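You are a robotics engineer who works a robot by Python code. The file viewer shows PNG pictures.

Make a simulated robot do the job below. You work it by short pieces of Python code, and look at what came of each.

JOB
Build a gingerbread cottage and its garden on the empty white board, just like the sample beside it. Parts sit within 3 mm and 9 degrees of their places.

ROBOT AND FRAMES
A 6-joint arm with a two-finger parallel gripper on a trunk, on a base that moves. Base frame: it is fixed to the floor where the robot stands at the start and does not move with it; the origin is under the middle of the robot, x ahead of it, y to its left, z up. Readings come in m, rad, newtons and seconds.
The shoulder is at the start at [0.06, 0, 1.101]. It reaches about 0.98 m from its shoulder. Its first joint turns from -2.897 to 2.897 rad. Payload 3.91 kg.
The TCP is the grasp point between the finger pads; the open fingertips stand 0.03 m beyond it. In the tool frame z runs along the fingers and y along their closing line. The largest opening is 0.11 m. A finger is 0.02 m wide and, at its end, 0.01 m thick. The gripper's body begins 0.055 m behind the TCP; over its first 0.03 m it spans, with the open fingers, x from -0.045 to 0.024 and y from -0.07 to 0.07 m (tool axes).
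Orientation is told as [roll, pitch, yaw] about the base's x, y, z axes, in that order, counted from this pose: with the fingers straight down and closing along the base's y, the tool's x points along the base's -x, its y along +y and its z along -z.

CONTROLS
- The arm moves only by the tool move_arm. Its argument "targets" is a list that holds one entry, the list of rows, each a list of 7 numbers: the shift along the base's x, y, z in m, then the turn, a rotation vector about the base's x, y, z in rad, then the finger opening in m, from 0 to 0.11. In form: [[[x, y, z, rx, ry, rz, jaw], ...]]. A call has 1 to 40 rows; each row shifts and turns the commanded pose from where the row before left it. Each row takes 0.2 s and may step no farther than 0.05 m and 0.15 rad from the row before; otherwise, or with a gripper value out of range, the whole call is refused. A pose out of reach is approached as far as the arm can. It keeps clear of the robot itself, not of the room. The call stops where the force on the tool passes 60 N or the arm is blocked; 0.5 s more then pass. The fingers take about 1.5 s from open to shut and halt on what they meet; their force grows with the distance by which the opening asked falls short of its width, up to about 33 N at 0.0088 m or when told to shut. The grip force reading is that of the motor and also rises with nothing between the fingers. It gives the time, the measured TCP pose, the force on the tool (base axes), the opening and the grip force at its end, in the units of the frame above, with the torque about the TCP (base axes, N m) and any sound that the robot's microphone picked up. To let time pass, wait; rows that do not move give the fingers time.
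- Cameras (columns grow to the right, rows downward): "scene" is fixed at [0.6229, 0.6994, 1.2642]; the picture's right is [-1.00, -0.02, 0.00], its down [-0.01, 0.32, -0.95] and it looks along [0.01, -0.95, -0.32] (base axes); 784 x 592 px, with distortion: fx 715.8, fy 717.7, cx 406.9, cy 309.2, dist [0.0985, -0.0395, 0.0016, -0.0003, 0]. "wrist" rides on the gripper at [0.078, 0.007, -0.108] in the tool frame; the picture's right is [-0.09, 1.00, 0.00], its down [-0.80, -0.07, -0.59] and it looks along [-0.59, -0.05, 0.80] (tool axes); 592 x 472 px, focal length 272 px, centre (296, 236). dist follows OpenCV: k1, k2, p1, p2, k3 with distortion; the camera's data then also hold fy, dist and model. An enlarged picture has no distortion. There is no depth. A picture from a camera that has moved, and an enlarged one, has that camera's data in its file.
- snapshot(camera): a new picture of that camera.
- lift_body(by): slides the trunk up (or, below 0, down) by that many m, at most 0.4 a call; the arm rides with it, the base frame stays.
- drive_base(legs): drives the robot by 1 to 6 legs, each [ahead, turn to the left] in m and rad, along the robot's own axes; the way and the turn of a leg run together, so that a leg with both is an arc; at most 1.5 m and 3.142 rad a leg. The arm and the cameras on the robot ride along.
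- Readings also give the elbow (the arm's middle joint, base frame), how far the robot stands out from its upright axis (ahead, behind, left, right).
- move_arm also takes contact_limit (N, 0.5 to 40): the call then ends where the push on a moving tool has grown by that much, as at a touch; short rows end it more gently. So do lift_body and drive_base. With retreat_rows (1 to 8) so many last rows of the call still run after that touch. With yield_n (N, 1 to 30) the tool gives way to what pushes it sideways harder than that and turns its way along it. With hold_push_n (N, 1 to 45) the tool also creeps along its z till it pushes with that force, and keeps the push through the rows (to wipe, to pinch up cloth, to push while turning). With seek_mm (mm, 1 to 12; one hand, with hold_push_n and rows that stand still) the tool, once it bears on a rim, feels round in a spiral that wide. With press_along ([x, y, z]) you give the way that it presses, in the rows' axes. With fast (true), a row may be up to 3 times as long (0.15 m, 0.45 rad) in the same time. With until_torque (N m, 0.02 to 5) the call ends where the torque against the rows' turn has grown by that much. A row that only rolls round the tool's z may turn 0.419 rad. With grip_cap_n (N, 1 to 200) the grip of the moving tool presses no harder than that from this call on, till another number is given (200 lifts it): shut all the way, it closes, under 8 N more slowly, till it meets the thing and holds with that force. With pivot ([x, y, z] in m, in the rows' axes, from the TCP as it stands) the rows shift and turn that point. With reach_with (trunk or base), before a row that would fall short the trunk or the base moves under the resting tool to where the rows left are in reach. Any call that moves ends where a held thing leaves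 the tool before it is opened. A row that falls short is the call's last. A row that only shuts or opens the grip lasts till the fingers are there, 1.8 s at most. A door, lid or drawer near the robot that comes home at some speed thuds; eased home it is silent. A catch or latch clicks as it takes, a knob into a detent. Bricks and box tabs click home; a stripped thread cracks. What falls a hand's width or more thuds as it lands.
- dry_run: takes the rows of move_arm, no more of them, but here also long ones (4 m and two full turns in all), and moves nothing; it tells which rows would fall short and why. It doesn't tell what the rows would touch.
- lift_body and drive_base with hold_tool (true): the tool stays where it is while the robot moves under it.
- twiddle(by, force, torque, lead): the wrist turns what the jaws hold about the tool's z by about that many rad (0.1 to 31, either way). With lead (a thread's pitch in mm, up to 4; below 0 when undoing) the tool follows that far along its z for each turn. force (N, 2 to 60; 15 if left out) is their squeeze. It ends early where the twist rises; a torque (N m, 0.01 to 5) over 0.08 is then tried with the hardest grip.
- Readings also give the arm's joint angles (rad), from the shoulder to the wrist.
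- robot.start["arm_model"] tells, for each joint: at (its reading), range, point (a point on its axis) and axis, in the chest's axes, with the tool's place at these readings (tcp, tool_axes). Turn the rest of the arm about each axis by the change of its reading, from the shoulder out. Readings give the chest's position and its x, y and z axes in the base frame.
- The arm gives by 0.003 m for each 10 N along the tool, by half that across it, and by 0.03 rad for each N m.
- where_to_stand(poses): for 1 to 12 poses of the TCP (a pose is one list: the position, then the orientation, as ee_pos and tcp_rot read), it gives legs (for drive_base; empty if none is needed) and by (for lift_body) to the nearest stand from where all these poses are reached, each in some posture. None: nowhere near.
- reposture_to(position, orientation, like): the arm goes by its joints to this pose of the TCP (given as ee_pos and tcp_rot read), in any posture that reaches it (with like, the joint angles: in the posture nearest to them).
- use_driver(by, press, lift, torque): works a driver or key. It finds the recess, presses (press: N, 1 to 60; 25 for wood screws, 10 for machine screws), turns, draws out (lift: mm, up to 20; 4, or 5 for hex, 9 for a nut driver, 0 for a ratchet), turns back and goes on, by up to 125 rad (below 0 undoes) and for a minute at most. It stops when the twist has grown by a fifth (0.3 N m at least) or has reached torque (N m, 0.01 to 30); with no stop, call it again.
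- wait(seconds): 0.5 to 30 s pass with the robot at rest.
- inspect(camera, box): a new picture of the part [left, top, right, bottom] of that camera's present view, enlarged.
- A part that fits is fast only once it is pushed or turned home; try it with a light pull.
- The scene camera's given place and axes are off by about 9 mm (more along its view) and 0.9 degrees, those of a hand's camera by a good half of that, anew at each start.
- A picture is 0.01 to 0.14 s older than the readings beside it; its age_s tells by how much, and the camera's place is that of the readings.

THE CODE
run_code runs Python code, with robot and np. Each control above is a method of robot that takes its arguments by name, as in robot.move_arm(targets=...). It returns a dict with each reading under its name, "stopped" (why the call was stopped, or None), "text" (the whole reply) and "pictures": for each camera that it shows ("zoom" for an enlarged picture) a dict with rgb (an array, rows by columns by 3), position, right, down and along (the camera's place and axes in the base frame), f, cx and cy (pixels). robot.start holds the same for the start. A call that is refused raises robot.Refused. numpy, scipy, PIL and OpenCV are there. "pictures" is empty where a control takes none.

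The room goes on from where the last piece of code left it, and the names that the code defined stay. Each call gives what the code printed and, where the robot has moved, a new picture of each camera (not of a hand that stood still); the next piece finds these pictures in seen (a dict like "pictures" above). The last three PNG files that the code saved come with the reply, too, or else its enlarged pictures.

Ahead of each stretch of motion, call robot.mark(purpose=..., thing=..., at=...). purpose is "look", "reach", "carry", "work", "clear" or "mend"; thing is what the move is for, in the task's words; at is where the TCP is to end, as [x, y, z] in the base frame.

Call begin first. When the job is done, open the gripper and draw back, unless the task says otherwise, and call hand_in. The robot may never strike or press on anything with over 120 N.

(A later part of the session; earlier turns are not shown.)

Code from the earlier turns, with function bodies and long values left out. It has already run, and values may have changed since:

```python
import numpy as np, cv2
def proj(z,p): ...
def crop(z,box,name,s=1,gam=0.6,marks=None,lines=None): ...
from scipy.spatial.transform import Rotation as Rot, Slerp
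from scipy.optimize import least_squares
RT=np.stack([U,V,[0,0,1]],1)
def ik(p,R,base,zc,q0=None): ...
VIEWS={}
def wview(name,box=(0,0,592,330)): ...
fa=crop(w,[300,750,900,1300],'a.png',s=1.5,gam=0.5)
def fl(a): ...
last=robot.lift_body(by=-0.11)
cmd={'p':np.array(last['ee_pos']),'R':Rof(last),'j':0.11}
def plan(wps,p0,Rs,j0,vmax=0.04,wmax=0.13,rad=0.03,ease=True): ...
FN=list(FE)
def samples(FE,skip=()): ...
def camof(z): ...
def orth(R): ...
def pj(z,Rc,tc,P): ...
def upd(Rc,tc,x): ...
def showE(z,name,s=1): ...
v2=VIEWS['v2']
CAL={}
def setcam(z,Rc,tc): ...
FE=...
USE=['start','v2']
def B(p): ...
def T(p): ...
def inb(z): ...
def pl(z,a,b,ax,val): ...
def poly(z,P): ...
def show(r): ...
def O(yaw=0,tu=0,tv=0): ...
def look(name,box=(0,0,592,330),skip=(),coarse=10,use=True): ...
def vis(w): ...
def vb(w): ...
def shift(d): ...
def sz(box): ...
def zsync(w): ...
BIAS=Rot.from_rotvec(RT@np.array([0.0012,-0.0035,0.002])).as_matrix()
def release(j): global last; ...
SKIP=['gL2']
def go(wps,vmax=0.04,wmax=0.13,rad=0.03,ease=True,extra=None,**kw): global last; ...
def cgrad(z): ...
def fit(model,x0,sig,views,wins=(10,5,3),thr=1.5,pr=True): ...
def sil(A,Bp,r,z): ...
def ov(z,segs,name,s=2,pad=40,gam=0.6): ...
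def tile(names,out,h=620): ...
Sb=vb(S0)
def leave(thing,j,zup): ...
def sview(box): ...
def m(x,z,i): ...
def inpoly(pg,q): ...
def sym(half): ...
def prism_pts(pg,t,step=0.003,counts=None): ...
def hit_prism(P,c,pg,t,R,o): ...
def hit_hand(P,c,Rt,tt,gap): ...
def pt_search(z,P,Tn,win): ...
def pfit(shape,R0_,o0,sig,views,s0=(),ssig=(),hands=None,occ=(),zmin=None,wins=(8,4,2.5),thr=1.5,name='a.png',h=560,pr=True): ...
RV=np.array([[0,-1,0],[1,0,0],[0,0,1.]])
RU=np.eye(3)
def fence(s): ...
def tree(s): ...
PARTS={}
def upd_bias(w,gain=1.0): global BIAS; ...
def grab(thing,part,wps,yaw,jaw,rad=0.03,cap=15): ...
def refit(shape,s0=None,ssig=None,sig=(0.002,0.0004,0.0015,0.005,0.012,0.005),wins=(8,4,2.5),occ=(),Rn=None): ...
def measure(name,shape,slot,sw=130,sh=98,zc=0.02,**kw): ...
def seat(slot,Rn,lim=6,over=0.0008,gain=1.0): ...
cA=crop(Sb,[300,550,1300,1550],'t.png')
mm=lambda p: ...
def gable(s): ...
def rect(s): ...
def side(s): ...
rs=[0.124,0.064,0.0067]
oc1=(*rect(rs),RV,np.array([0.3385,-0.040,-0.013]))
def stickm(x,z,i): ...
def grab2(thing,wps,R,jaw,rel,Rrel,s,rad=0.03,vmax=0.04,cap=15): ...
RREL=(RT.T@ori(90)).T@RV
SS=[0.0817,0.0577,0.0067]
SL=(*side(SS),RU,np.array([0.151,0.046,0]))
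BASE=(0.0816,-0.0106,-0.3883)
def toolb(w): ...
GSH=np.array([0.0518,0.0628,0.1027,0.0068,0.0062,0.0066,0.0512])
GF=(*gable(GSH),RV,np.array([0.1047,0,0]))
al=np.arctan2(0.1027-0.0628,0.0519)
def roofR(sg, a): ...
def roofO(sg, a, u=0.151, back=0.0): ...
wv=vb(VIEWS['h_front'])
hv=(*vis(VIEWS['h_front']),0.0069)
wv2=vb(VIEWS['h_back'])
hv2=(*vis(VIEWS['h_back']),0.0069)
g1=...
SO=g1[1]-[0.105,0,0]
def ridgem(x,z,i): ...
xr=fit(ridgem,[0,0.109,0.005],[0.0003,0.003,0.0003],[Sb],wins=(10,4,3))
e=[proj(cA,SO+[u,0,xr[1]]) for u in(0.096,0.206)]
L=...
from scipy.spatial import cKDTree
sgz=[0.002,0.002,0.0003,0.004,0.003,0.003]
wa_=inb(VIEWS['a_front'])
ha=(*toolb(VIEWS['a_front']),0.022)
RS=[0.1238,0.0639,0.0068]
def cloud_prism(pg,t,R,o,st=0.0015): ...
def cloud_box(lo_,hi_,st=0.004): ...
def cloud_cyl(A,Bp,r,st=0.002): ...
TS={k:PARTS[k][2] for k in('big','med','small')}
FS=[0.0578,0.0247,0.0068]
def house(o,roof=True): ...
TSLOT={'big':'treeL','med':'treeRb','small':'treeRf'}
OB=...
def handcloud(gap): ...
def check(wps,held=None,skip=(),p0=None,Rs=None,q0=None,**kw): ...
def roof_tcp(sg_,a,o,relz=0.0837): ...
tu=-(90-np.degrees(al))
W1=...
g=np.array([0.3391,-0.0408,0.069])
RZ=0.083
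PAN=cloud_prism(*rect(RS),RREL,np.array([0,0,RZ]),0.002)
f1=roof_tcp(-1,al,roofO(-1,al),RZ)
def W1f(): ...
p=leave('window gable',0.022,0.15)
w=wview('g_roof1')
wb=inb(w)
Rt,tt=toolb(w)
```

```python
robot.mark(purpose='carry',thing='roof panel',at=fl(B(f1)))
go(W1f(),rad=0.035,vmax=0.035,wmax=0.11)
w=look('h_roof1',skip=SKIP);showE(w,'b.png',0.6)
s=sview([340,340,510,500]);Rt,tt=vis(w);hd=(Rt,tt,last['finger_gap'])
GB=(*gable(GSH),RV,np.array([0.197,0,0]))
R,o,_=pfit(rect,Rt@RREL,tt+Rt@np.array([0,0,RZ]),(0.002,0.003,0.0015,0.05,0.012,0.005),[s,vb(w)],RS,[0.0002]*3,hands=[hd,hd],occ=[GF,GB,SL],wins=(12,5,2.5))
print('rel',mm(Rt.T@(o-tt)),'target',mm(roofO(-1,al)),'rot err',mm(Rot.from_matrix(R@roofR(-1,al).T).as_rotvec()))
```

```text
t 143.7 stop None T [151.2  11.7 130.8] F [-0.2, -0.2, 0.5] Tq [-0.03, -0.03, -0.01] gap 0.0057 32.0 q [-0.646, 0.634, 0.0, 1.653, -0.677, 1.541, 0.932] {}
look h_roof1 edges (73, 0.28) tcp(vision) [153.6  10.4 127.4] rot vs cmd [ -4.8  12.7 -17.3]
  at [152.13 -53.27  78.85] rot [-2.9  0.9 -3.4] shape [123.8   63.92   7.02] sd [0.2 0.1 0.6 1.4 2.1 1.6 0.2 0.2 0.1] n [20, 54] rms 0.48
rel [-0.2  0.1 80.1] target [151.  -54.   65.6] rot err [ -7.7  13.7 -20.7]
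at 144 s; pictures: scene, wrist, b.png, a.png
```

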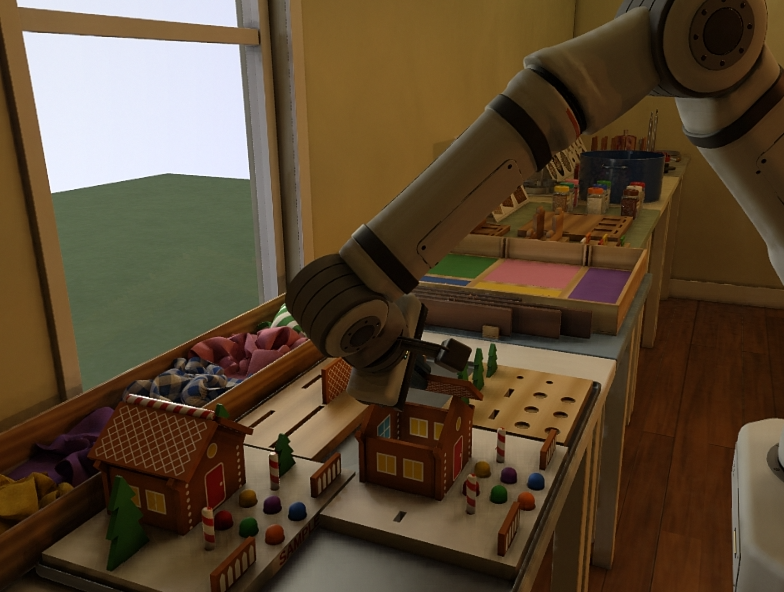

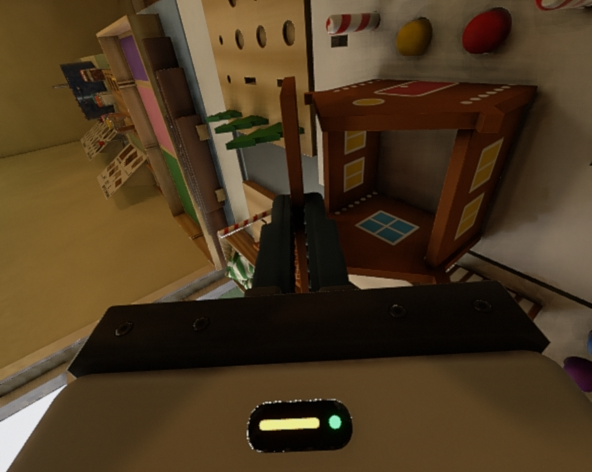

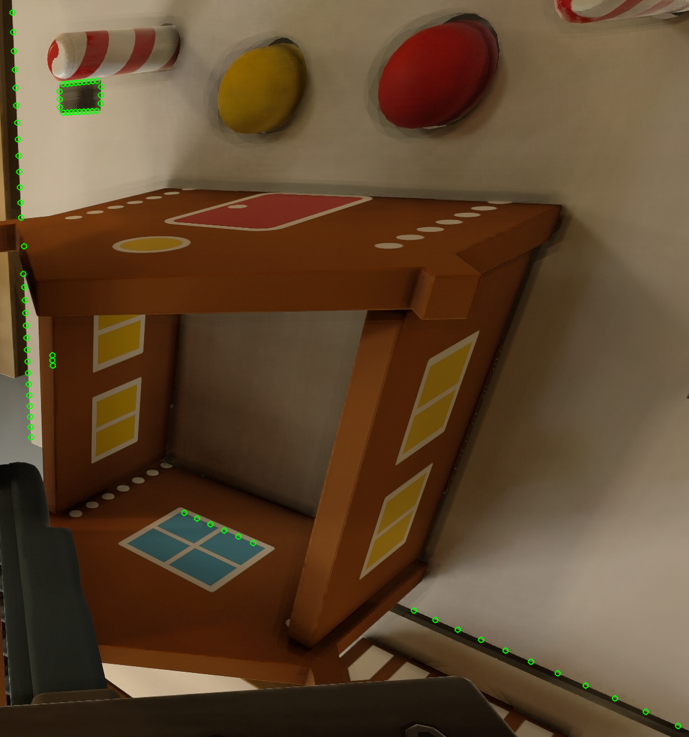

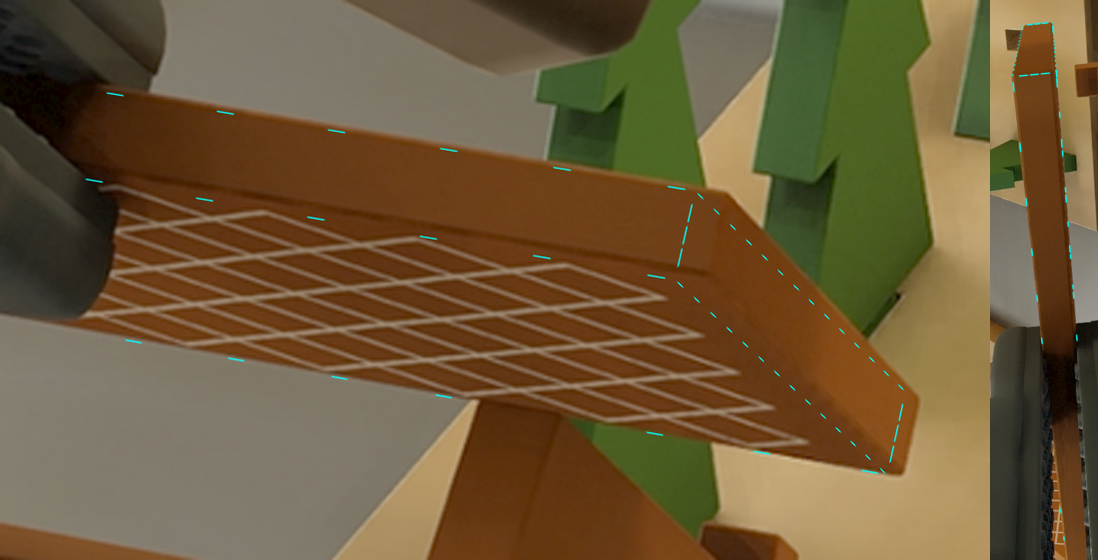

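```python
USE.remove('h_roof1')
def camfit(w,prisms,extra_occ=(),wins=(8,4,2.5),name='b.png',gap=None,slots=()):
    for k in('X','cb','cbS'): w.pop(k,None)
    z0=inb(w);R0c,t0c=camof(z0);R0c=orth(R0c);Rt,tt=toolb(w);x=np.zeros(6)
    P=[];Tn=[]
    for pg,t,R,o in prisms:
        a,b,_=prism_pts(pg,t);P.append(a@R.T+o);Tn.append(b@R.T)
    if slots:
        a,n,I=samples(FE,[k for k in FN if k not in slots]);P.append(a+[0,0,1e-5]);Tn.append(np.cross([0,0,1.],n))
    P=np.concatenate(P);Tn=np.concatenate(Tn);m=(P[:,2]>=0)&~hit_hand(P,t0c,Rt,tt,gap or last['finger_gap'])&(((P-t0c)@R0c)[:,2]>0.02)
    for oc in list(prisms)+list(extra_occ): m&=~hit_prism(P,t0c,*oc)
    P=P[m];Tn=Tn[m];cgrad(w);z0['c']=w['c']
    MR,Mt=CAL['M']
    def cam(x):
        R,t=upd(Rt,tt,x);return Rot.from_matrix(R@MR).as_matrix(),t+R@Mt
    for win in wins:
        e,n,st=pt_search(setcam(z0,*cam(x)),P,Tn,win);k=st>1.5;fs=max(0.9,win/4)
        def f(y):
            r=((pj(z0,*cam(y),P[k])-e[k])*n[k]).sum(1);return np.r_[np.sign(r)*np.sqrt(np.log1p((r/fs)**2))*0.5,y[:3]/0.0006,y[3:]/0.0015]
        s=least_squares(f,x,x_scale=1e-3);x=s.x
    w['cb']=cam(x);print('  camfit d',mm(x),'n',int(k.sum()),'tcp',mm(vis(w)[1]),'rot vs cmd',mm(Rot.from_matrix(vis(w)[0]@(RT.T@BIAS.T@cmd['R']).T).as_rotvec()))
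    if name:
        z=vb(w);q=proj(z,P[k]);l,tp=q.min(0)-30;r,b=q.max(0)+30
        crop(z,[l,tp,r,b],name,s=min(1.0,800/(b-tp)),lines=list(zip(proj(z,P[k]-0.0007*Tn[k]),proj(z,P[k]+0.0007*Tn[k]))))
# where the gables stand, from the scene picture and the last upright wrist view
wp=vb(VIEWS['p_back']);hp_=(*vis(VIEWS['p_back']),0.0069);wg=inb(VIEWS['g_roof1'])
s2=sview([340,380,490,510]);PN_=(*rect(RS),Rt@RREL,tt+Rt@np.array([0,0,RZ]));hd=(*toolb(w),0.006)
SL=(*side(SS),RU,np.array([0.15106,0.04607,0]));SR=(*side(SS),RU,np.array([0.15055,-0.0463,0]))
sgp=[0.0006,0.0005,0.00005,0.001,0.01,0.01]
sgp=[0.0006,0.0005,0.00005,0.01,0.001,0.01]
a=pfit(gable,RV,(0.1047,-0.0003,0),sgp,[s2,wp],GSH,[0.0001]*7,zmin=-0.0005,occ=[SL,SR,GB,PN_],hands=[hd,hp_],name=None);GF=(*gable(GSH),a[0],a[1])
a=pfit(gable,RV,(0.1972,-0.0003,0),sgp,[s2,wp],GSH,[0.0001]*7,zmin=-0.0005,occ=[SL,SR,GF,PN_],hands=[hd,hp_],name=None);GB=(*gable(GSH),a[0],a[1])
camfit(w,[GF,GB,SL,SR],[PN_],slots=('treeRf',))
Rt,tt=vis(w);hd=(Rt,tt,last['finger_gap'])
R,o,_=pfit(rect,Rt@RREL,tt+Rt@np.array([0,0,RZ]),(0.002,0.003,0.0015,0.05,0.012,0.005),[s,vb(w)],RS,[0.0002]*3,hands=[hd,hd],occ=[GF,GB,SL],wins=(12,5,2.5))
print('rel',mm(Rt.T@(o-tt)),'target',mm(roofO(-1,al)),'rot err',mm(Rot.from_matrix(R@roofR(-1,al).T).as_rotvec()))
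```

```text
at [104.76  -0.6   -0.1 ] rot [-0.3 -2.3 -1. ] shape [ 51.76  62.53 102.64   6.81   6.16   6.73  51.16] sd [0.1 0.1 0.  1.4 0.8 0.9 0.1 0.1 0.1 0.1 0.1 0.1 0.1] n [125, 77] rms 0.57
  at [197.23  -0.31  -0.01] rot [-0.1 -1.4 -0.6] shape [ 51.84  62.76 102.7    6.78   6.18   6.63  51.21] sd [0.1 0.1 0.  1.7 0.9 1.  0.1 0.1 0.1 0.1 0.1 0.1 0.1] n [46, 42] rms 0.4
  camfit d [-0.2  0.4  0.2  0.8  1.5  1.9] n 209 tcp [151.1  11.7 130.3] rot vs cmd [-3.1  0.9 -7.5]
  at [151.24 -54.79  79.34] rot [-2.5  2.2 -5.8] shape [123.8   63.91   6.91] sd [0.2 0.1 0.6 1.4 2.2 1.4 0.2 0.2 0.1] n [41, 52] rms 0.5
rel [-0.6  0.1 83.8] target [151.  -54.   65.6] rot err [ -5.7   3.  -13.3]
at 144 s; pictures: b.png, a.png
```

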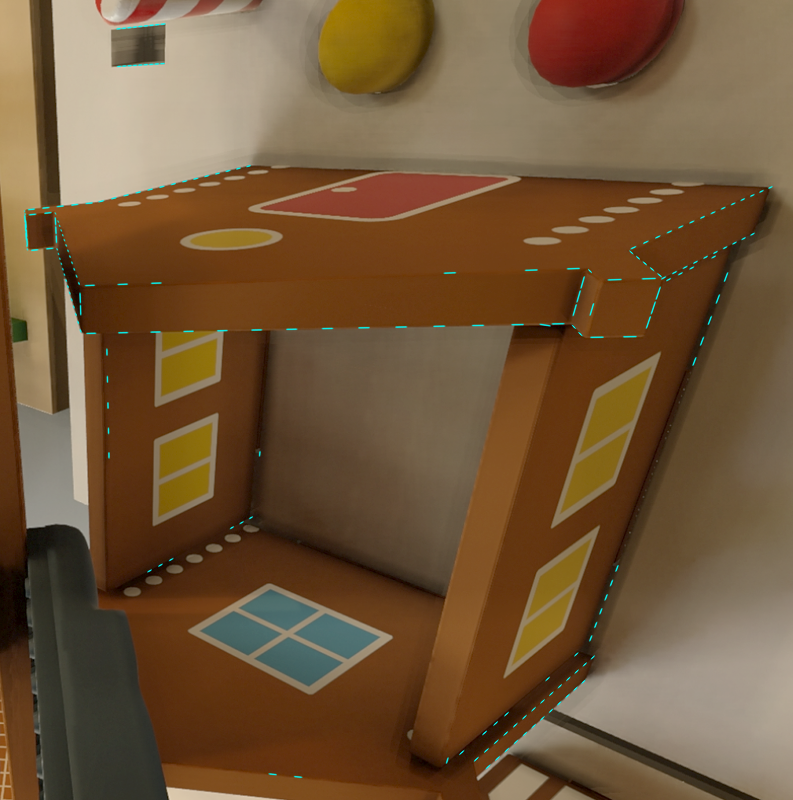

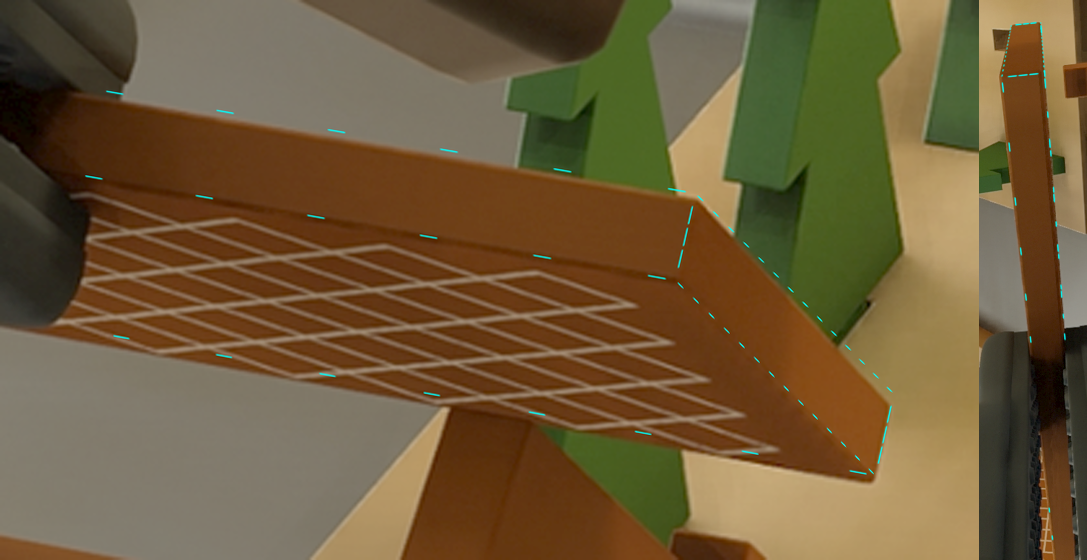

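```python
def lay(R,o,tt,Rn,on,gain=0.8,lim=3,over=0.0008):
    dR=Rot.from_rotvec(gain*Rot.from_matrix(Rn@R.T).as_rotvec()).as_matrix();o2=tt+dR@(o-tt);d=on-o2;Rc=RT@dR@RT.T@cmd['R'];print('  corr',mm(d))
    go([(shift([d[0],d[1],d[2]*0.45]),Rc,0),(shift(d-[0,0,over]),Rc,0)],vmax=0.004,rad=0.0005,ease=False,contact_limit=lim)
lay(R,o-[0,0,0.0003],tt,roofR(-1,al),roofO(-1,al)+[0,-0.0002,0])
w=wview('p_roof1');PN_=(*rect(RS),roofR(-1,al),roofO(-1,al));camfit(w,[GF,GB,SL,SR],[PN_],name=None)
if last['stopped']: zsync(w)
s=sview([340,340,510,500]);Rt,tt=vis(w);hd=(Rt,tt,last['finger_gap'])
R,o,_=pfit(rect,Rt@RREL,tt+Rt@np.array([-0.0006,0,RZ+0.0008]),(0.001,0.001,0.001,0.01,0.006,0.005),[s,vb(w)],RS,[0.0002]*3,hands=[hd,hd],occ=[GF,GB,SL],wins=(6,4,2.5))
print('target',mm(roofO(-1,al)),'rot err',mm(Rot.from_matrix(R@roofR(-1,al).T).as_rotvec()))
crop(vb(w),[1000,280,1500,760],'b.png',s=1.6,gam=0.45);
```

```text
corr [ -1.1   0.3 -13.2]
t 144.9 stop None T [151.1  13.2 115.8] F [-0.2, -1.0, 2.2] Tq [-0.01, 0.07, 0.02] gap 0.0057 31.7 q [-0.651, 0.648, 0.0, 1.672, -0.689, 1.504, 0.951] {}
  camfit d [-0.2 -0.4  0.4 -0.3  0.5  0.5] n 160 tcp [150.5  12.5 116.2] rot vs cmd [-4.7 -2.4  1.5]
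  at [152.14 -53.35  65.46] rot [-2.8 -0.9  1.8] shape [123.8   63.93   6.87] sd [0.2 0.1 0.5 1.5 1.9 1.4 0.2 0.2 0.1] n [47, 54] rms 0.43
target [151.  -54.   65.6] rot err [-3.  -5.6 14. ]
at 145 s; pictures: scene, wrist, a.png, b.png
```

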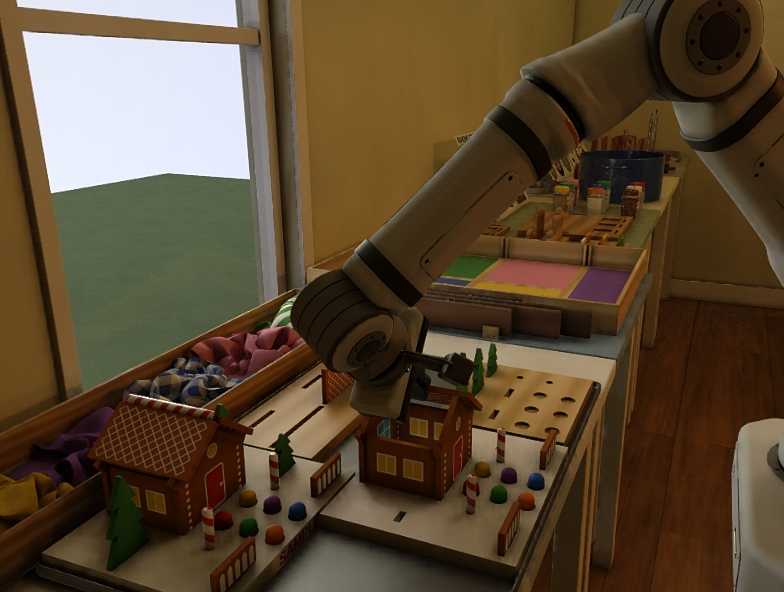

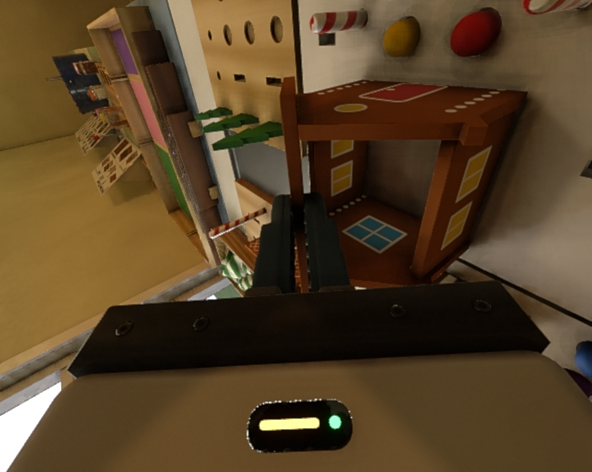

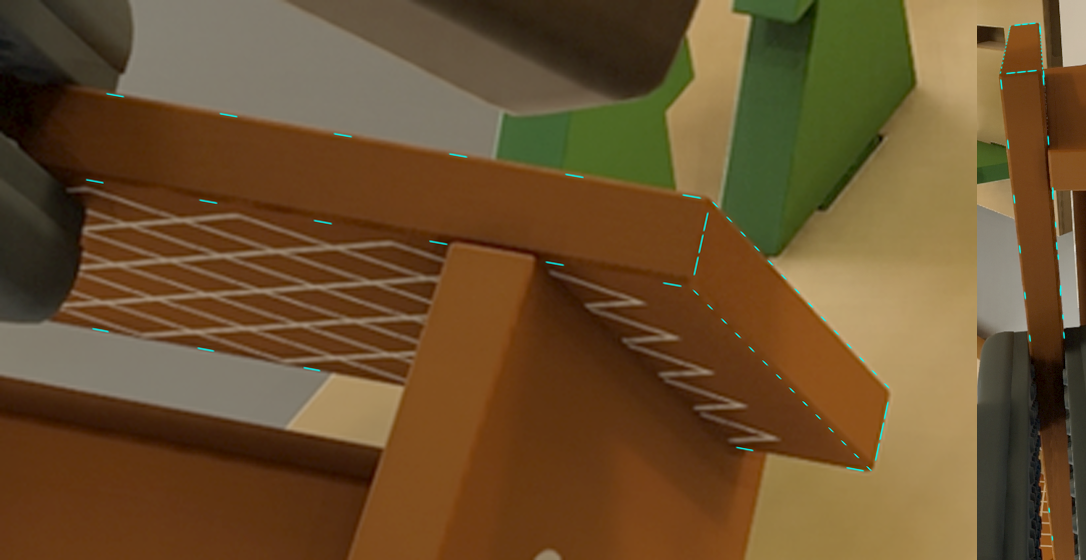

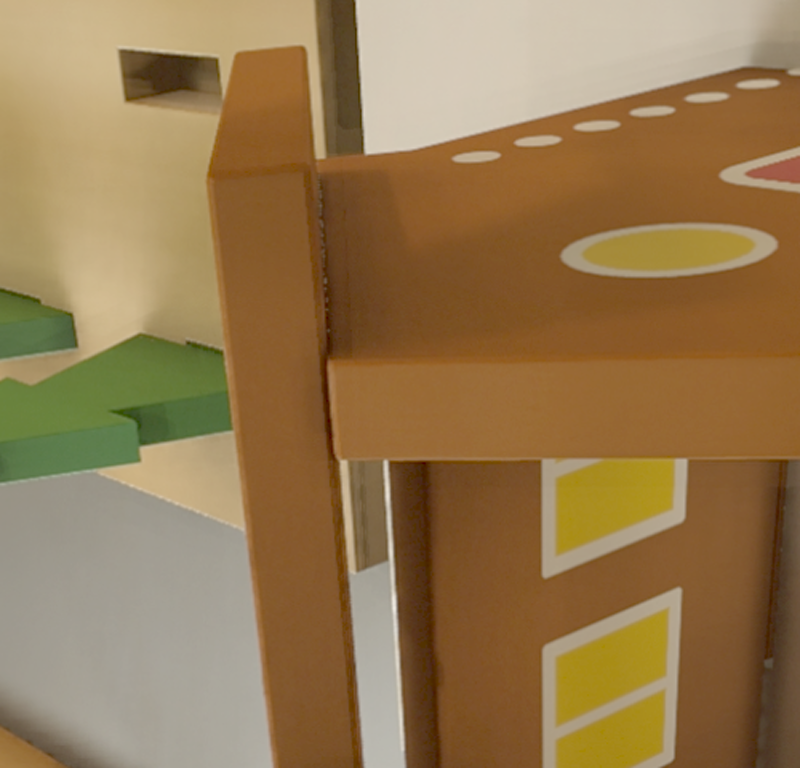

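```python
OB['roofR']=cloud_prism(*rect(RS),R,o)
p=T(cmd['p']);zt=(RT.T@cmd['R'])[:,2]
g=np.array([0.3391,-0.1725,0.0695])
cmd_j=cmd['j'];cmd['j']=0.016
W=[(B(p-zt*0.04),cmd['R'],0.016),(B((0.19,-0.0,0.205)),O(25,tu*0.55),0.02),(B((0.30,-0.14,0.19)),O(80,-4),0.022),(B((g[0],g[1],0.155)),O(90),0.022),(B(g),O(90),0.022)]
check(W,rad=0.02);cmd['j']=cmd_j
```

```text
clear {('fingers', 'house'): (0.0316, 0.0), ('fingers', 'roofR'): (0.0044, 0.0), ('fingers', 'roof2'): (0.0074, 0.98)} 
  ik err 0.0 qmin [-0.68  0.44  1.28 -0.67  1.03 -1.57] qmax [0.01 0.76 1.65 0.   1.58 0.94]
at 145 s; pictures: none, as the robot has not moved
```

```python
robot.mark(purpose='clear',thing='roof panel',at=fl(B(p-zt*0.04)));release(0.016)
robot.mark(purpose='reach',thing='second roof panel',at=fl(B(g)))
go(W,rad=0.02,vmax=0.035,wmax=0.12,extra=[0.0],grip_cap_n=25)
assert 0.003<last['finger_gap']<0.008 and not last['stopped']
del OB['roof2']
s=sview([340,370,510,510])
R1,o1,_=pfit(rect,roofR(-1,al),roofO(-1,al)+[0.001,0,0],(0.002,0.0002,0.0015,0.002,0.015,0.002),[s],RS,[0.0001]*3,occ=[GF,GB,SL],wins=(8,4,2.5))
print('target',mm(roofO(-1,al)),'rot err',mm(Rot.from_matrix(R1@roofR(-1,al).T).as_rotvec()))
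w=wview('g_roof2');Rt,tt=toolb(w);print('tcp',mm(tt))
```

```text
t 151.2 stop None T [ 339.9 -173.5   69.3] F [0.4, -0.6, 1.2] Tq [0.01, 0.01, 0.07] gap 0.0061 30.9 q [0.007, 0.761, 0.0, 1.351, -0.002, 1.026, -1.564] {}
  at [152.23 -55.    64.54] rot [-0.3  2.4  1.2] shape [123.83  63.9    6.78] sd [0.3 0.1 0.8 1.6 3.9 1.2 0.1 0.1 0.1] n [70] rms 0.48
target [151.  -54.   65.6] rot err [-0.3  2.4  1.2]
tcp [ 341.1 -172.5   68.6]
at 151 s; pictures: scene, wrist, a.png
```

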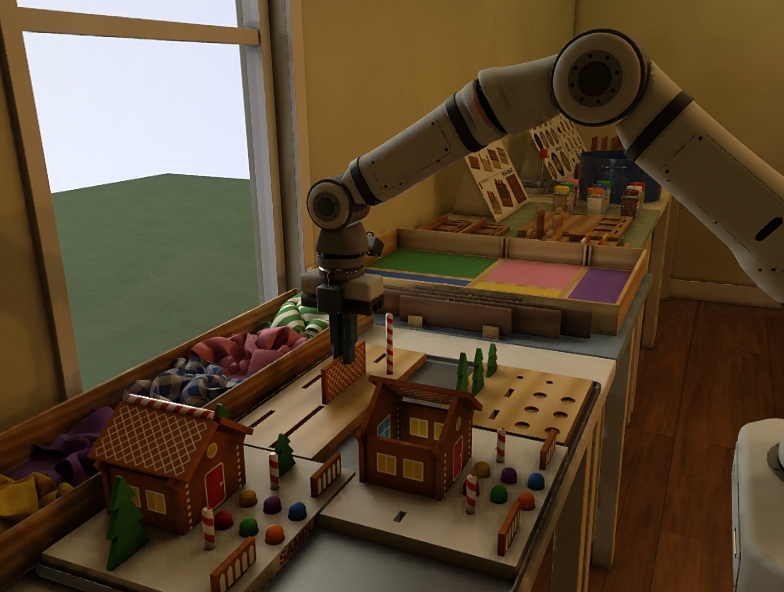

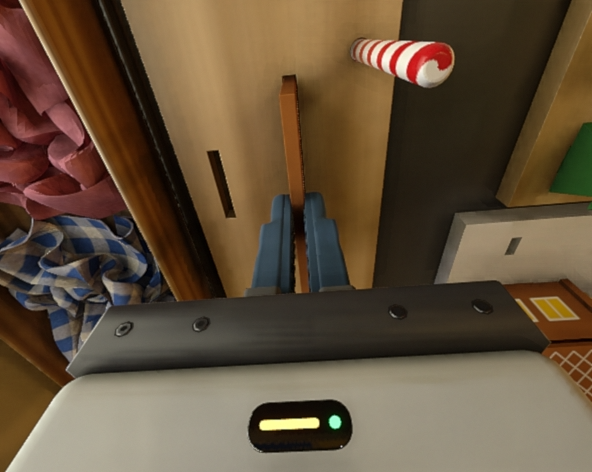

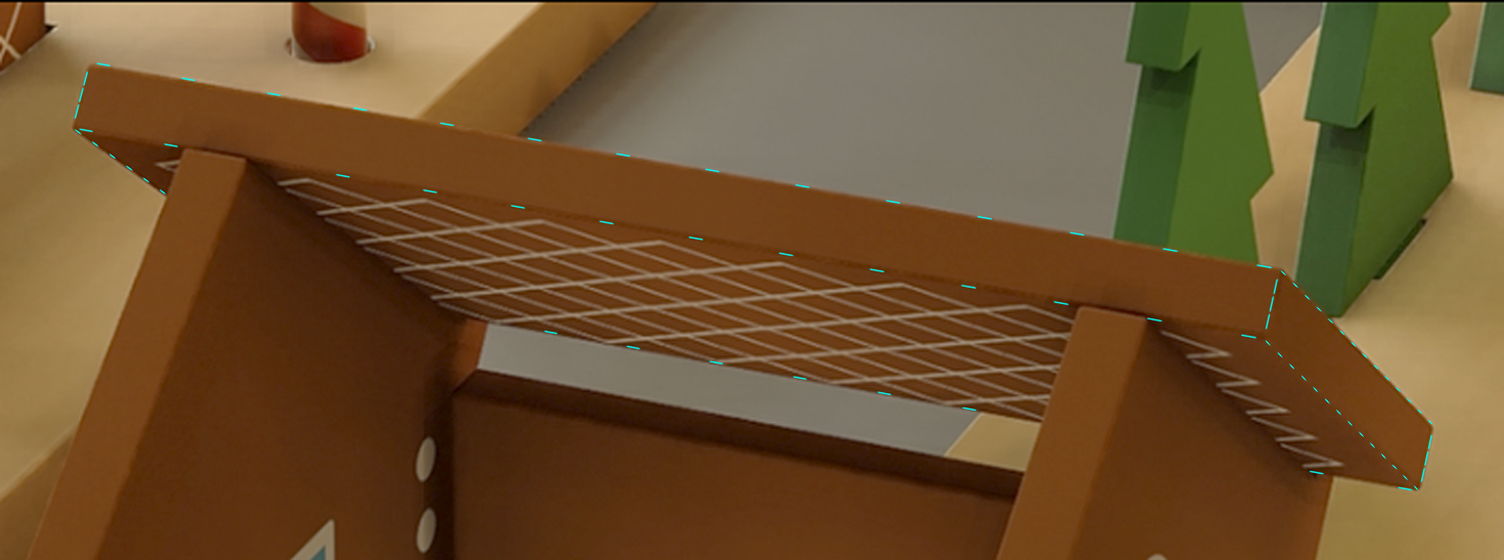

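```python
OB['roofR']=cloud_prism(*rect(RS),R1,o1+[0,0.0005,0.0005])
MR,Mt=CAL['M'];ft=setcam(fa,MR,Mt)
print([tuple(mm(pl(ft,*q,0,0.0098)[1:]+[0.055,0])) for q in[(767,99),(727,100),(680,108),(640,150),(600,220),(578,263),(497,290),(450,350),(400,440),(330,525),(222,680)]])
a2=al+np.radians(12);tu2=90-np.degrees(a2)
Cc=np.array([0.151,0.0519-0.00045,0.0628])+0.0016*np.array([0,-np.cos(al),np.sin(al)]);o2=Cc+0.0035*np.array([0,np.sin(a2),np.cos(a2)])
RZ=0.0832;PAN=cloud_prism(*rect(RS),RREL,np.array([0,0,RZ]),0.002)
f2=roof_tcp(1,a2,o2,RZ);print(mm(o2),mm(f2),tu2)
def W2f(): return [(B((g[0],g[1],0.215)),O(90),0),(B((0.25,-0.09,0.228)),O(50,tu2*0.4),0),(B(f2+[0,0,0.085]),O(0,tu2),0),(B(f2+[0,0,0.012]),O(0,tu2),0)]
check(W2f()[:3],PAN,skip=('floor',),rad=0.035)
check(W2f(),PAN,skip=('floor',),rad=0.035)
cmd['j']=0.011;check([(B(f2),O(0,tu2),0.011),(B(f2+roofR(1,a2)[:,2]*0.03),O(0,tu2),0.011)],p0=B(f2+[0,0,0.001]),Rs=O(0,tu2),vmax=0.002,rad=0.0001,q0=np.array([0,0.4,2,1.1,1,-0.8]));cmd['j']=0
```

```text
[(np.float64(-0.4), np.float64(29.2)), (np.float64(-4.4), np.float64(29.6)), (np.float64(-8.7), np.float64(28.8)), (np.float64(-10.0), np.float64(21.4)), (np.float64(-9.5), np.float64(9.8)), (np.float64(-9.0), np.float64(3.4)), (np.float64(-14.6), np.float64(0.3)), (np.float64(-15.1), np.float64(-7.5)), (np.float64(-14.1), np.float64(-18.1)), (np.float64(-15.0), np.float64(-26.7)), (np.float64(-15.0), np.float64(-40.1))]
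[151.   52.8  66. ] [151.   -1.1 129.4] 40.447416850195154
  clear {('part', 'stick'): (0.0334, 0.09), ('part', 'roofR'): (0.0325, 0.84), ('part', 'house'): (0.039, 0.88)} 
  ik err 0.0 qmin [-0.08  0.23  1.2   0.    1.04 -1.57] qmax [ 0.01  0.75  1.95  0.83  1.33 -0.37]
  clear {('part', 'stick'): (0.0334, 0.08), ('part', 'roofR'): (0.0226, 1.0), ('part', 'house'): (0.0094, 1.0), ('fingers', 'roofR'): (0.0122, 1.0), ('fingers', 'house'): (0.0341, 1.0)} 
  ik err 0.0 qmin [-0.08  0.25  1.2   0.    0.95 -1.57] qmax [ 0.01  0.75  2.03  0.92  1.33 -0.39]
  clear {('fingers', 'house'): (0.0326, 0.27), ('fingers', 'roofR'): (0.0024, 0.33)} 
  ik err 0.0 qmin [-0.08  0.31  2.03  0.89  0.93 -0.57] qmax [-0.04  0.35  2.04  0.94  0.99 -0.54]
at 151 s; pictures: none, as the robot has not moved
```

```python
robot.mark(purpose='carry',thing='second roof panel',at=fl(B(f2)))
go(W2f(),rad=0.035,vmax=0.035,wmax=0.11)
PR=(*rect(RS),R1,o1+[0,0.0005,0.0005])
w=wview('h_roof2');Rt,tt=toolb(w);PN_=(*rect(RS),Rt@RREL,tt+Rt@np.array([0,0,RZ]))
camfit(w,[GF,GB,SL,SR],[PN_,PR],slots=('treeL',))
s=sview([335,350,505,510]);Rt,tt=vis(w);hd=(Rt,tt,last['finger_gap'])
R,o,_=pfit(rect,Rt@RREL,tt+Rt@np.array([0,0,RZ]),(0.002,0.001,0.0015,0.02,0.012,0.005),[s,vb(w)],RS,[0.0002]*3,hands=[hd,hd],occ=[GF,GB,SL,PR],wins=(12,5,2.5))
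print('rel',mm(Rt.T@(o-tt)),'target',mm(o2),'rot err',mm(Rot.from_matrix(R@roofR(1,a2).T).as_rotvec()))
```

```text
t 156.4 stop None T [150.8  -1.8 139.4] F [0.3, 0.4, -0.1] Tq [0.01, -0.01, 0.0] gap 0.0061 30.4 q [-0.075, 0.337, 0.0, 2.028, 0.915, 0.951, -0.541] {}
  camfit d [ 0.1 -0.1 -0.9  0.5  0.3  0.4] n 116 tcp [151.2  -2.6 140.2] rot vs cmd [-3.   0.2  6.3]
  at [151.01  51.08  76.9 ] rot [-1.5 -0.4 -4.6] shape [123.71  63.96   6.93] sd [0.1 0.1 0.1 1.6 1.3 1.4 0.1 0.1 0.1] n [75, 54] rms 0.44
rel [-0.1  0.  83. ] target [151.   52.8  66. ] rot err [-4.5 -0.3  1.7]
at 156 s; pictures: scene, wrist, b.png, a.png
```

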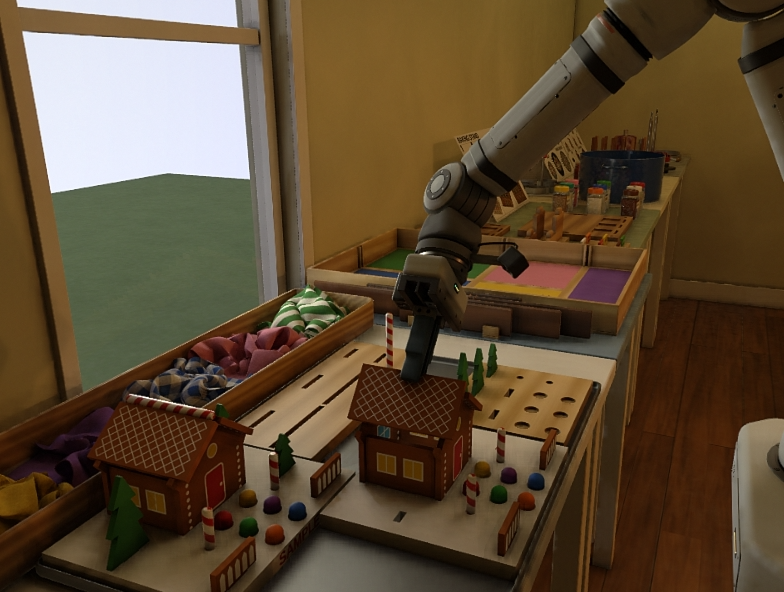

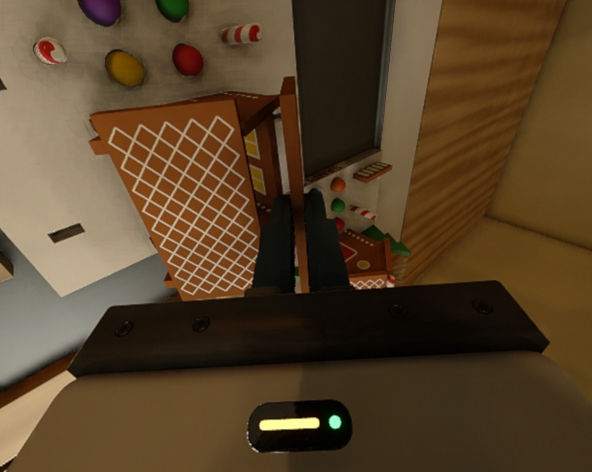

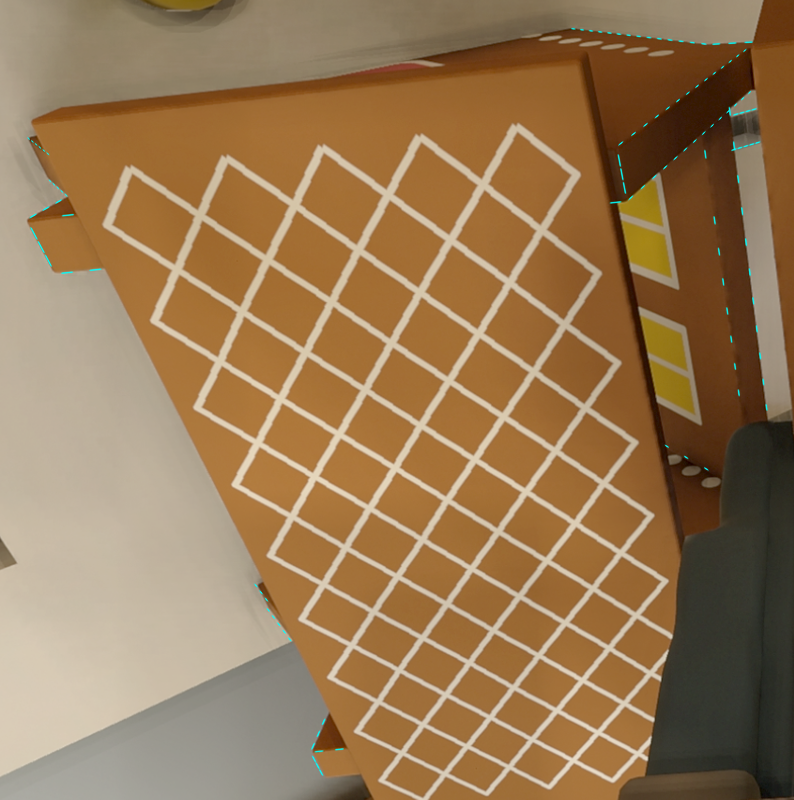

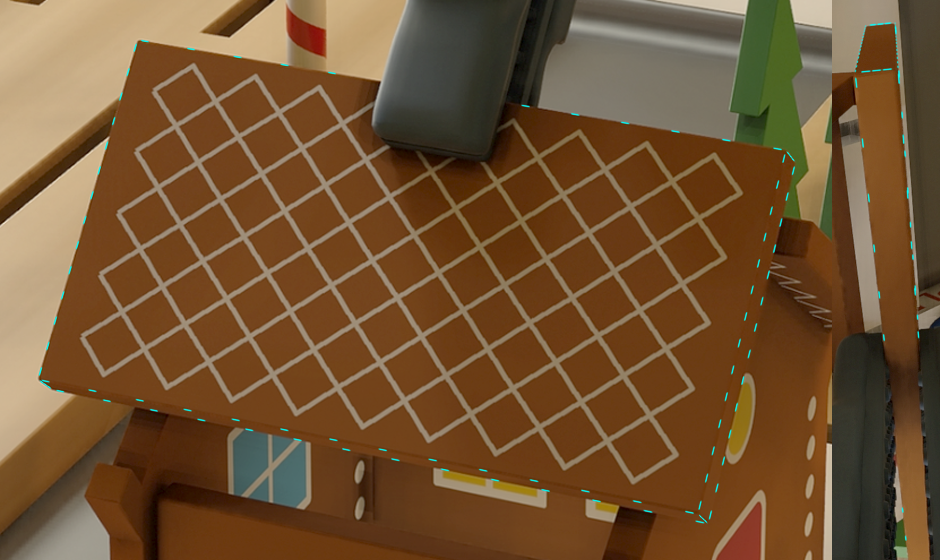

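```python
R1,o1,_=pfit(rect,roofR(-1,al),roofO(-1,al)+[0.001,-0.0004,0],(0.002,0.0005,0.0015,0.004,0.01,0.004),[vb(w)],RS,[0.0001]*3,hands=[hd],occ=[GF,GB,SL],wins=(6,4,2.5),name=None)
PR=(*rect(RS),R1,o1)
lay(R,o,tt,roofR(1,a2),o2+[0.0002,0,0],gain=0,lim=2.5,over=0.0006)
w=wview('p_roof2');Rt,tt=toolb(w);PN_=(*rect(RS),Rt@RREL,tt+Rt@np.array([0,0,RZ]))
camfit(w,[GF,GB,SL,SR,PR],[PN_],name=None)
if last['stopped']: zsync(w)
s=sview([335,350,505,510]);Rt,tt=vis(w);hd=(Rt,tt,last['finger_gap'])
R,o,_=pfit(rect,Rt@RREL,tt+Rt@np.array([0,0,0.083]),(0.001,0.001,0.001,0.02,0.012,0.005),[s,vb(w)],RS,[0.0002]*3,hands=[hd,hd],occ=[GF,GB,SL,PR],wins=(6,4,2.5))
print('target',mm(o2),'rot err',mm(Rot.from_matrix(R@roofR(1,a2).T).as_rotvec()))
crop(vb(w),[950,350,1400,1150],'b.png',s=1.0,gam=0.45);
```

```text
at [152.16 -54.12  65.86] rot [-0.5 -2.5  6.2] shape [123.8   63.91   6.8 ] sd [0.1 0.3 0.2 3.8 1.3 2.9 0.1 0.1 0.1] n [47] rms 0.33
  corr [  0.2   1.8 -10.9]
t 157.4 stop None T [152.6  -1.6 129.9] F [-0.5, -1.2, -0.1] Tq [0.0, 0.03, 0.02] gap 0.0061 30.6 q [-0.079, 0.354, 0.0, 2.037, 0.93, 0.934, -0.565] {}
  camfit d [ 0.4 -0.  -0.5  0.  -0.8  0.9] n 142 tcp [151.7  -1.3 130.2] rot vs cmd [-2.1 -0.5  5.6]
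  at [151.5   52.52  66.94] rot [-1.4 -0.3 -4.6] shape [123.74  64.02   6.9 ] sd [0.1 0.1 0.1 1.7 1.3 1.4 0.1 0.1 0.1] n [70, 55] rms 0.43
target [151.   52.8  66. ] rot err [-3.6 -0.7  1. ]
at 157 s; pictures: scene, wrist, a.png, b.png
```

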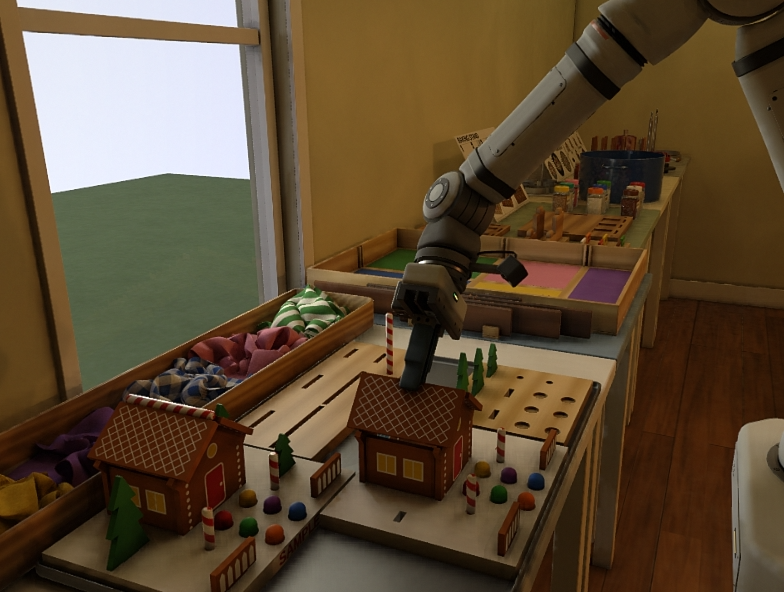

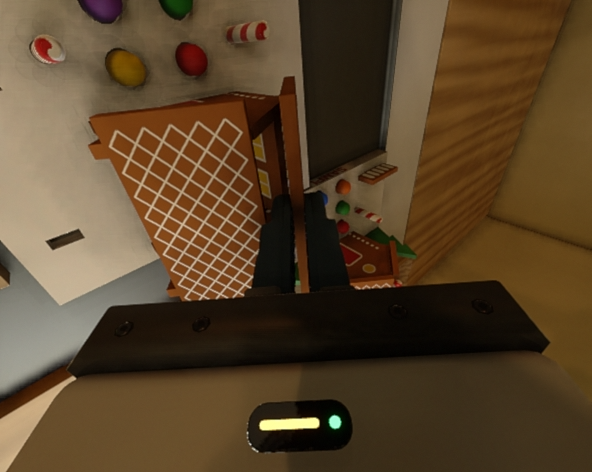

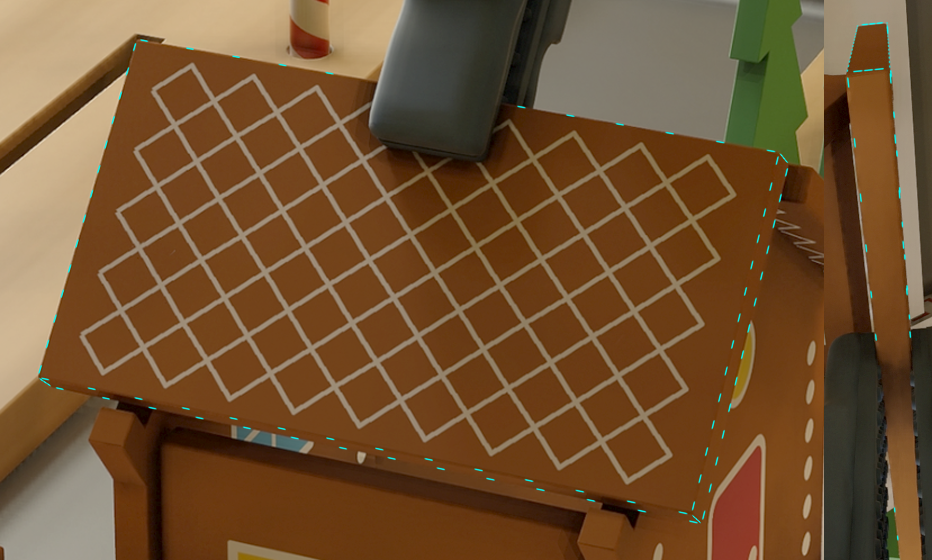

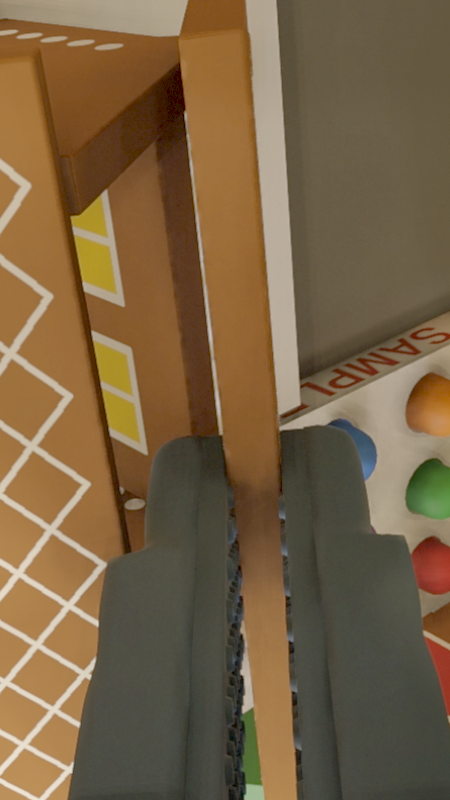

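```python
p=T(cmd['p']);zt=(RT.T@cmd['R'])[:,2]
robot.mark(purpose='clear',thing='second roof panel',at=fl(B(p-zt*0.035)));release(0.0112);show(last)
rows=[fl(np.r_[RT@(-zt*d),0,0,0,0.0112]) for d in(0.002,0.003,0.003,0.003,0.004,0.008,0.012)]
last=robot.move_arm(targets=[rows]);cmd['p']=B(p-zt*0.035);show(last);print(last['text'][-300:])
w=wview('r_roof2');PN_=(*rect(RS),roofR(1,al),roofO(1,al))
camfit(w,[GF,GB,SL,SR,PR],[PN_],name=None)
s=sview([335,350,505,510]);Rt,tt=vis(w);hd=(Rt,tt,last['finger_gap'])
R2,o2f,_=pfit(rect,roofR(1,al),roofO(1,al),(0.002,0.001,0.0015,0.01,0.012,0.005),[s,vb(w)],RS,[0.0002]*3,hands=[hd,hd],occ=[GF,GB,SL,PR],wins=(10,5,2.5))
print('target',mm(roofO(1,al)))
```

```text
t 157.9 stop None T [152.7  -1.4 129.6] F [-0.2, -0.7, 0.1] Tq [0.02, -0.02, -0.02] gap 0.0109 0.1 q [-0.079, 0.356, 0.0, 2.035, 0.93, 0.934, -0.565] {}
t 159.8 stop None T [151.8 -23.1 156.8] F [0.7, 0.3, 0.2] Tq [-0.02, 0.0, 0.02] gap 0.0109 0.1 q [-0.03, 0.309, 0.0, 2.018, 0.876, 1.0, -0.529] {}
about the tool's z of: [3.491, -2.443]
trunk travel left (down, up): [-0.416, 0.194]
robot x, y, heading: [0.0823, -0.0076, -0.392]
stands out: [0.57, 0.26, 0.263, 0.263]
chest position: [0.0816, -0.0106, 0.9909]
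chest axes: [[0.9256, -0.3784, -0.0003], [0.3784, 0.9256, -0.0001], [0.0003, 0.0, 1.0]]
  camfit d [-0.9 -0.9 -1.   0.6 -1.   0.9] n 153 tcp [151.8 -23.6 156.1] rot vs cmd [-3.6 -0.5  3.8]
  at [151.61  53.91  65.16] rot [-0.5  2.5  6.8] shape [123.55  63.9    6.74] sd [0.1 0.1 0.1 1.9 1.3 1.3 0.1 0.1 0.1] n [73, 69] rms 0.43
target [151.   54.   65.6]
at 160 s; pictures: scene, wrist, a.png
```

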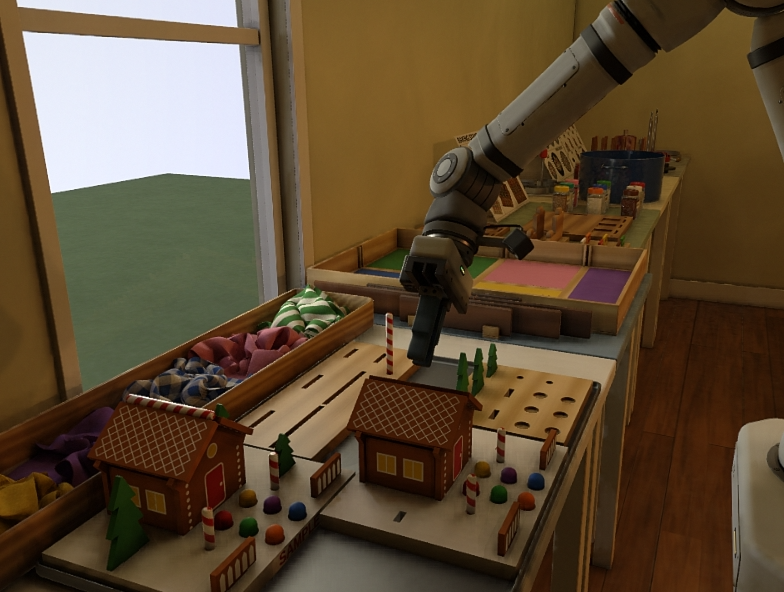

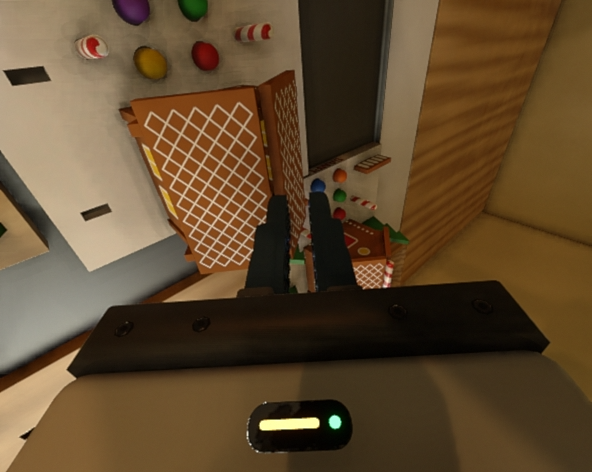

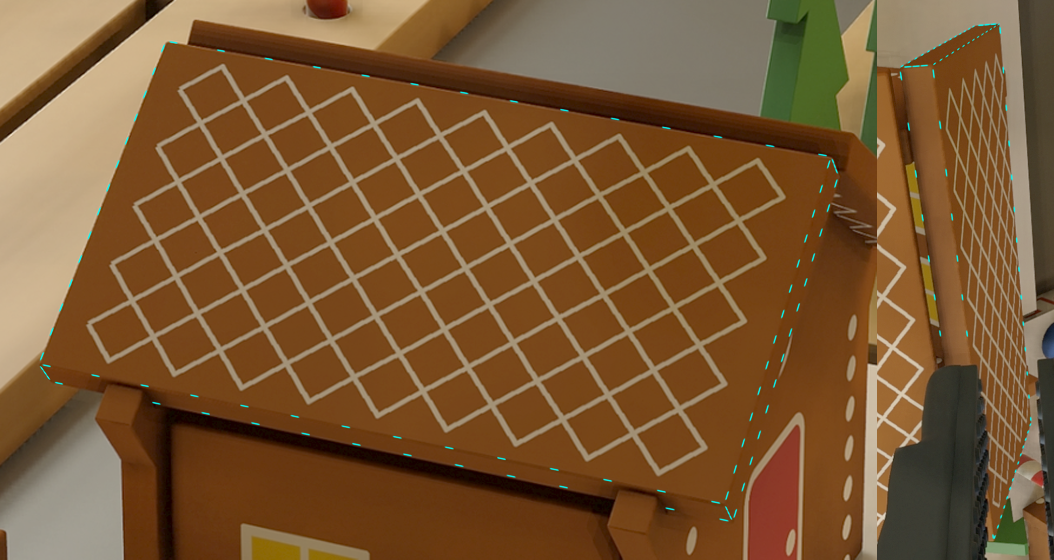

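```python
PL=(*rect(RS),R2,o2f);OB['roofL']=cloud_prism(*PL);OB['roofR']=cloud_prism(*PR)
ST=fit(stickm,[0.2985,-0.243,0,0,0.005],[0.003,0.003,0.05,0.05,0.0003],[Sb,inb(VIEWS['g_roof2']),vb(VIEWS['h_sideL']),vb(VIEWS['p_roof1'])][:3],wins=(14,6,3))
for i,z in enumerate([Sb,inb(VIEWS['g_roof2']),vb(VIEWS['h_sideL'])]): ov(z,stickm(ST,z,i),f't{i}.png')
tile(['t0.png','t1.png','t2.png'],'c.png',330)
zs=sz([370,250,660,400]);crop(zs,[0,0,784,592],'a.png')
cv=crop(vb(v2),[0,300,900,1334],'b.png',s=0.8);
```

```text
fit [ 298.68 -243.44   -2.73    2.93    5.07] sd [0.13 0.05 4.34 2.26 0.04] n 46 rms 0.64
at 160 s; pictures: c.png, a.png, b.png
```

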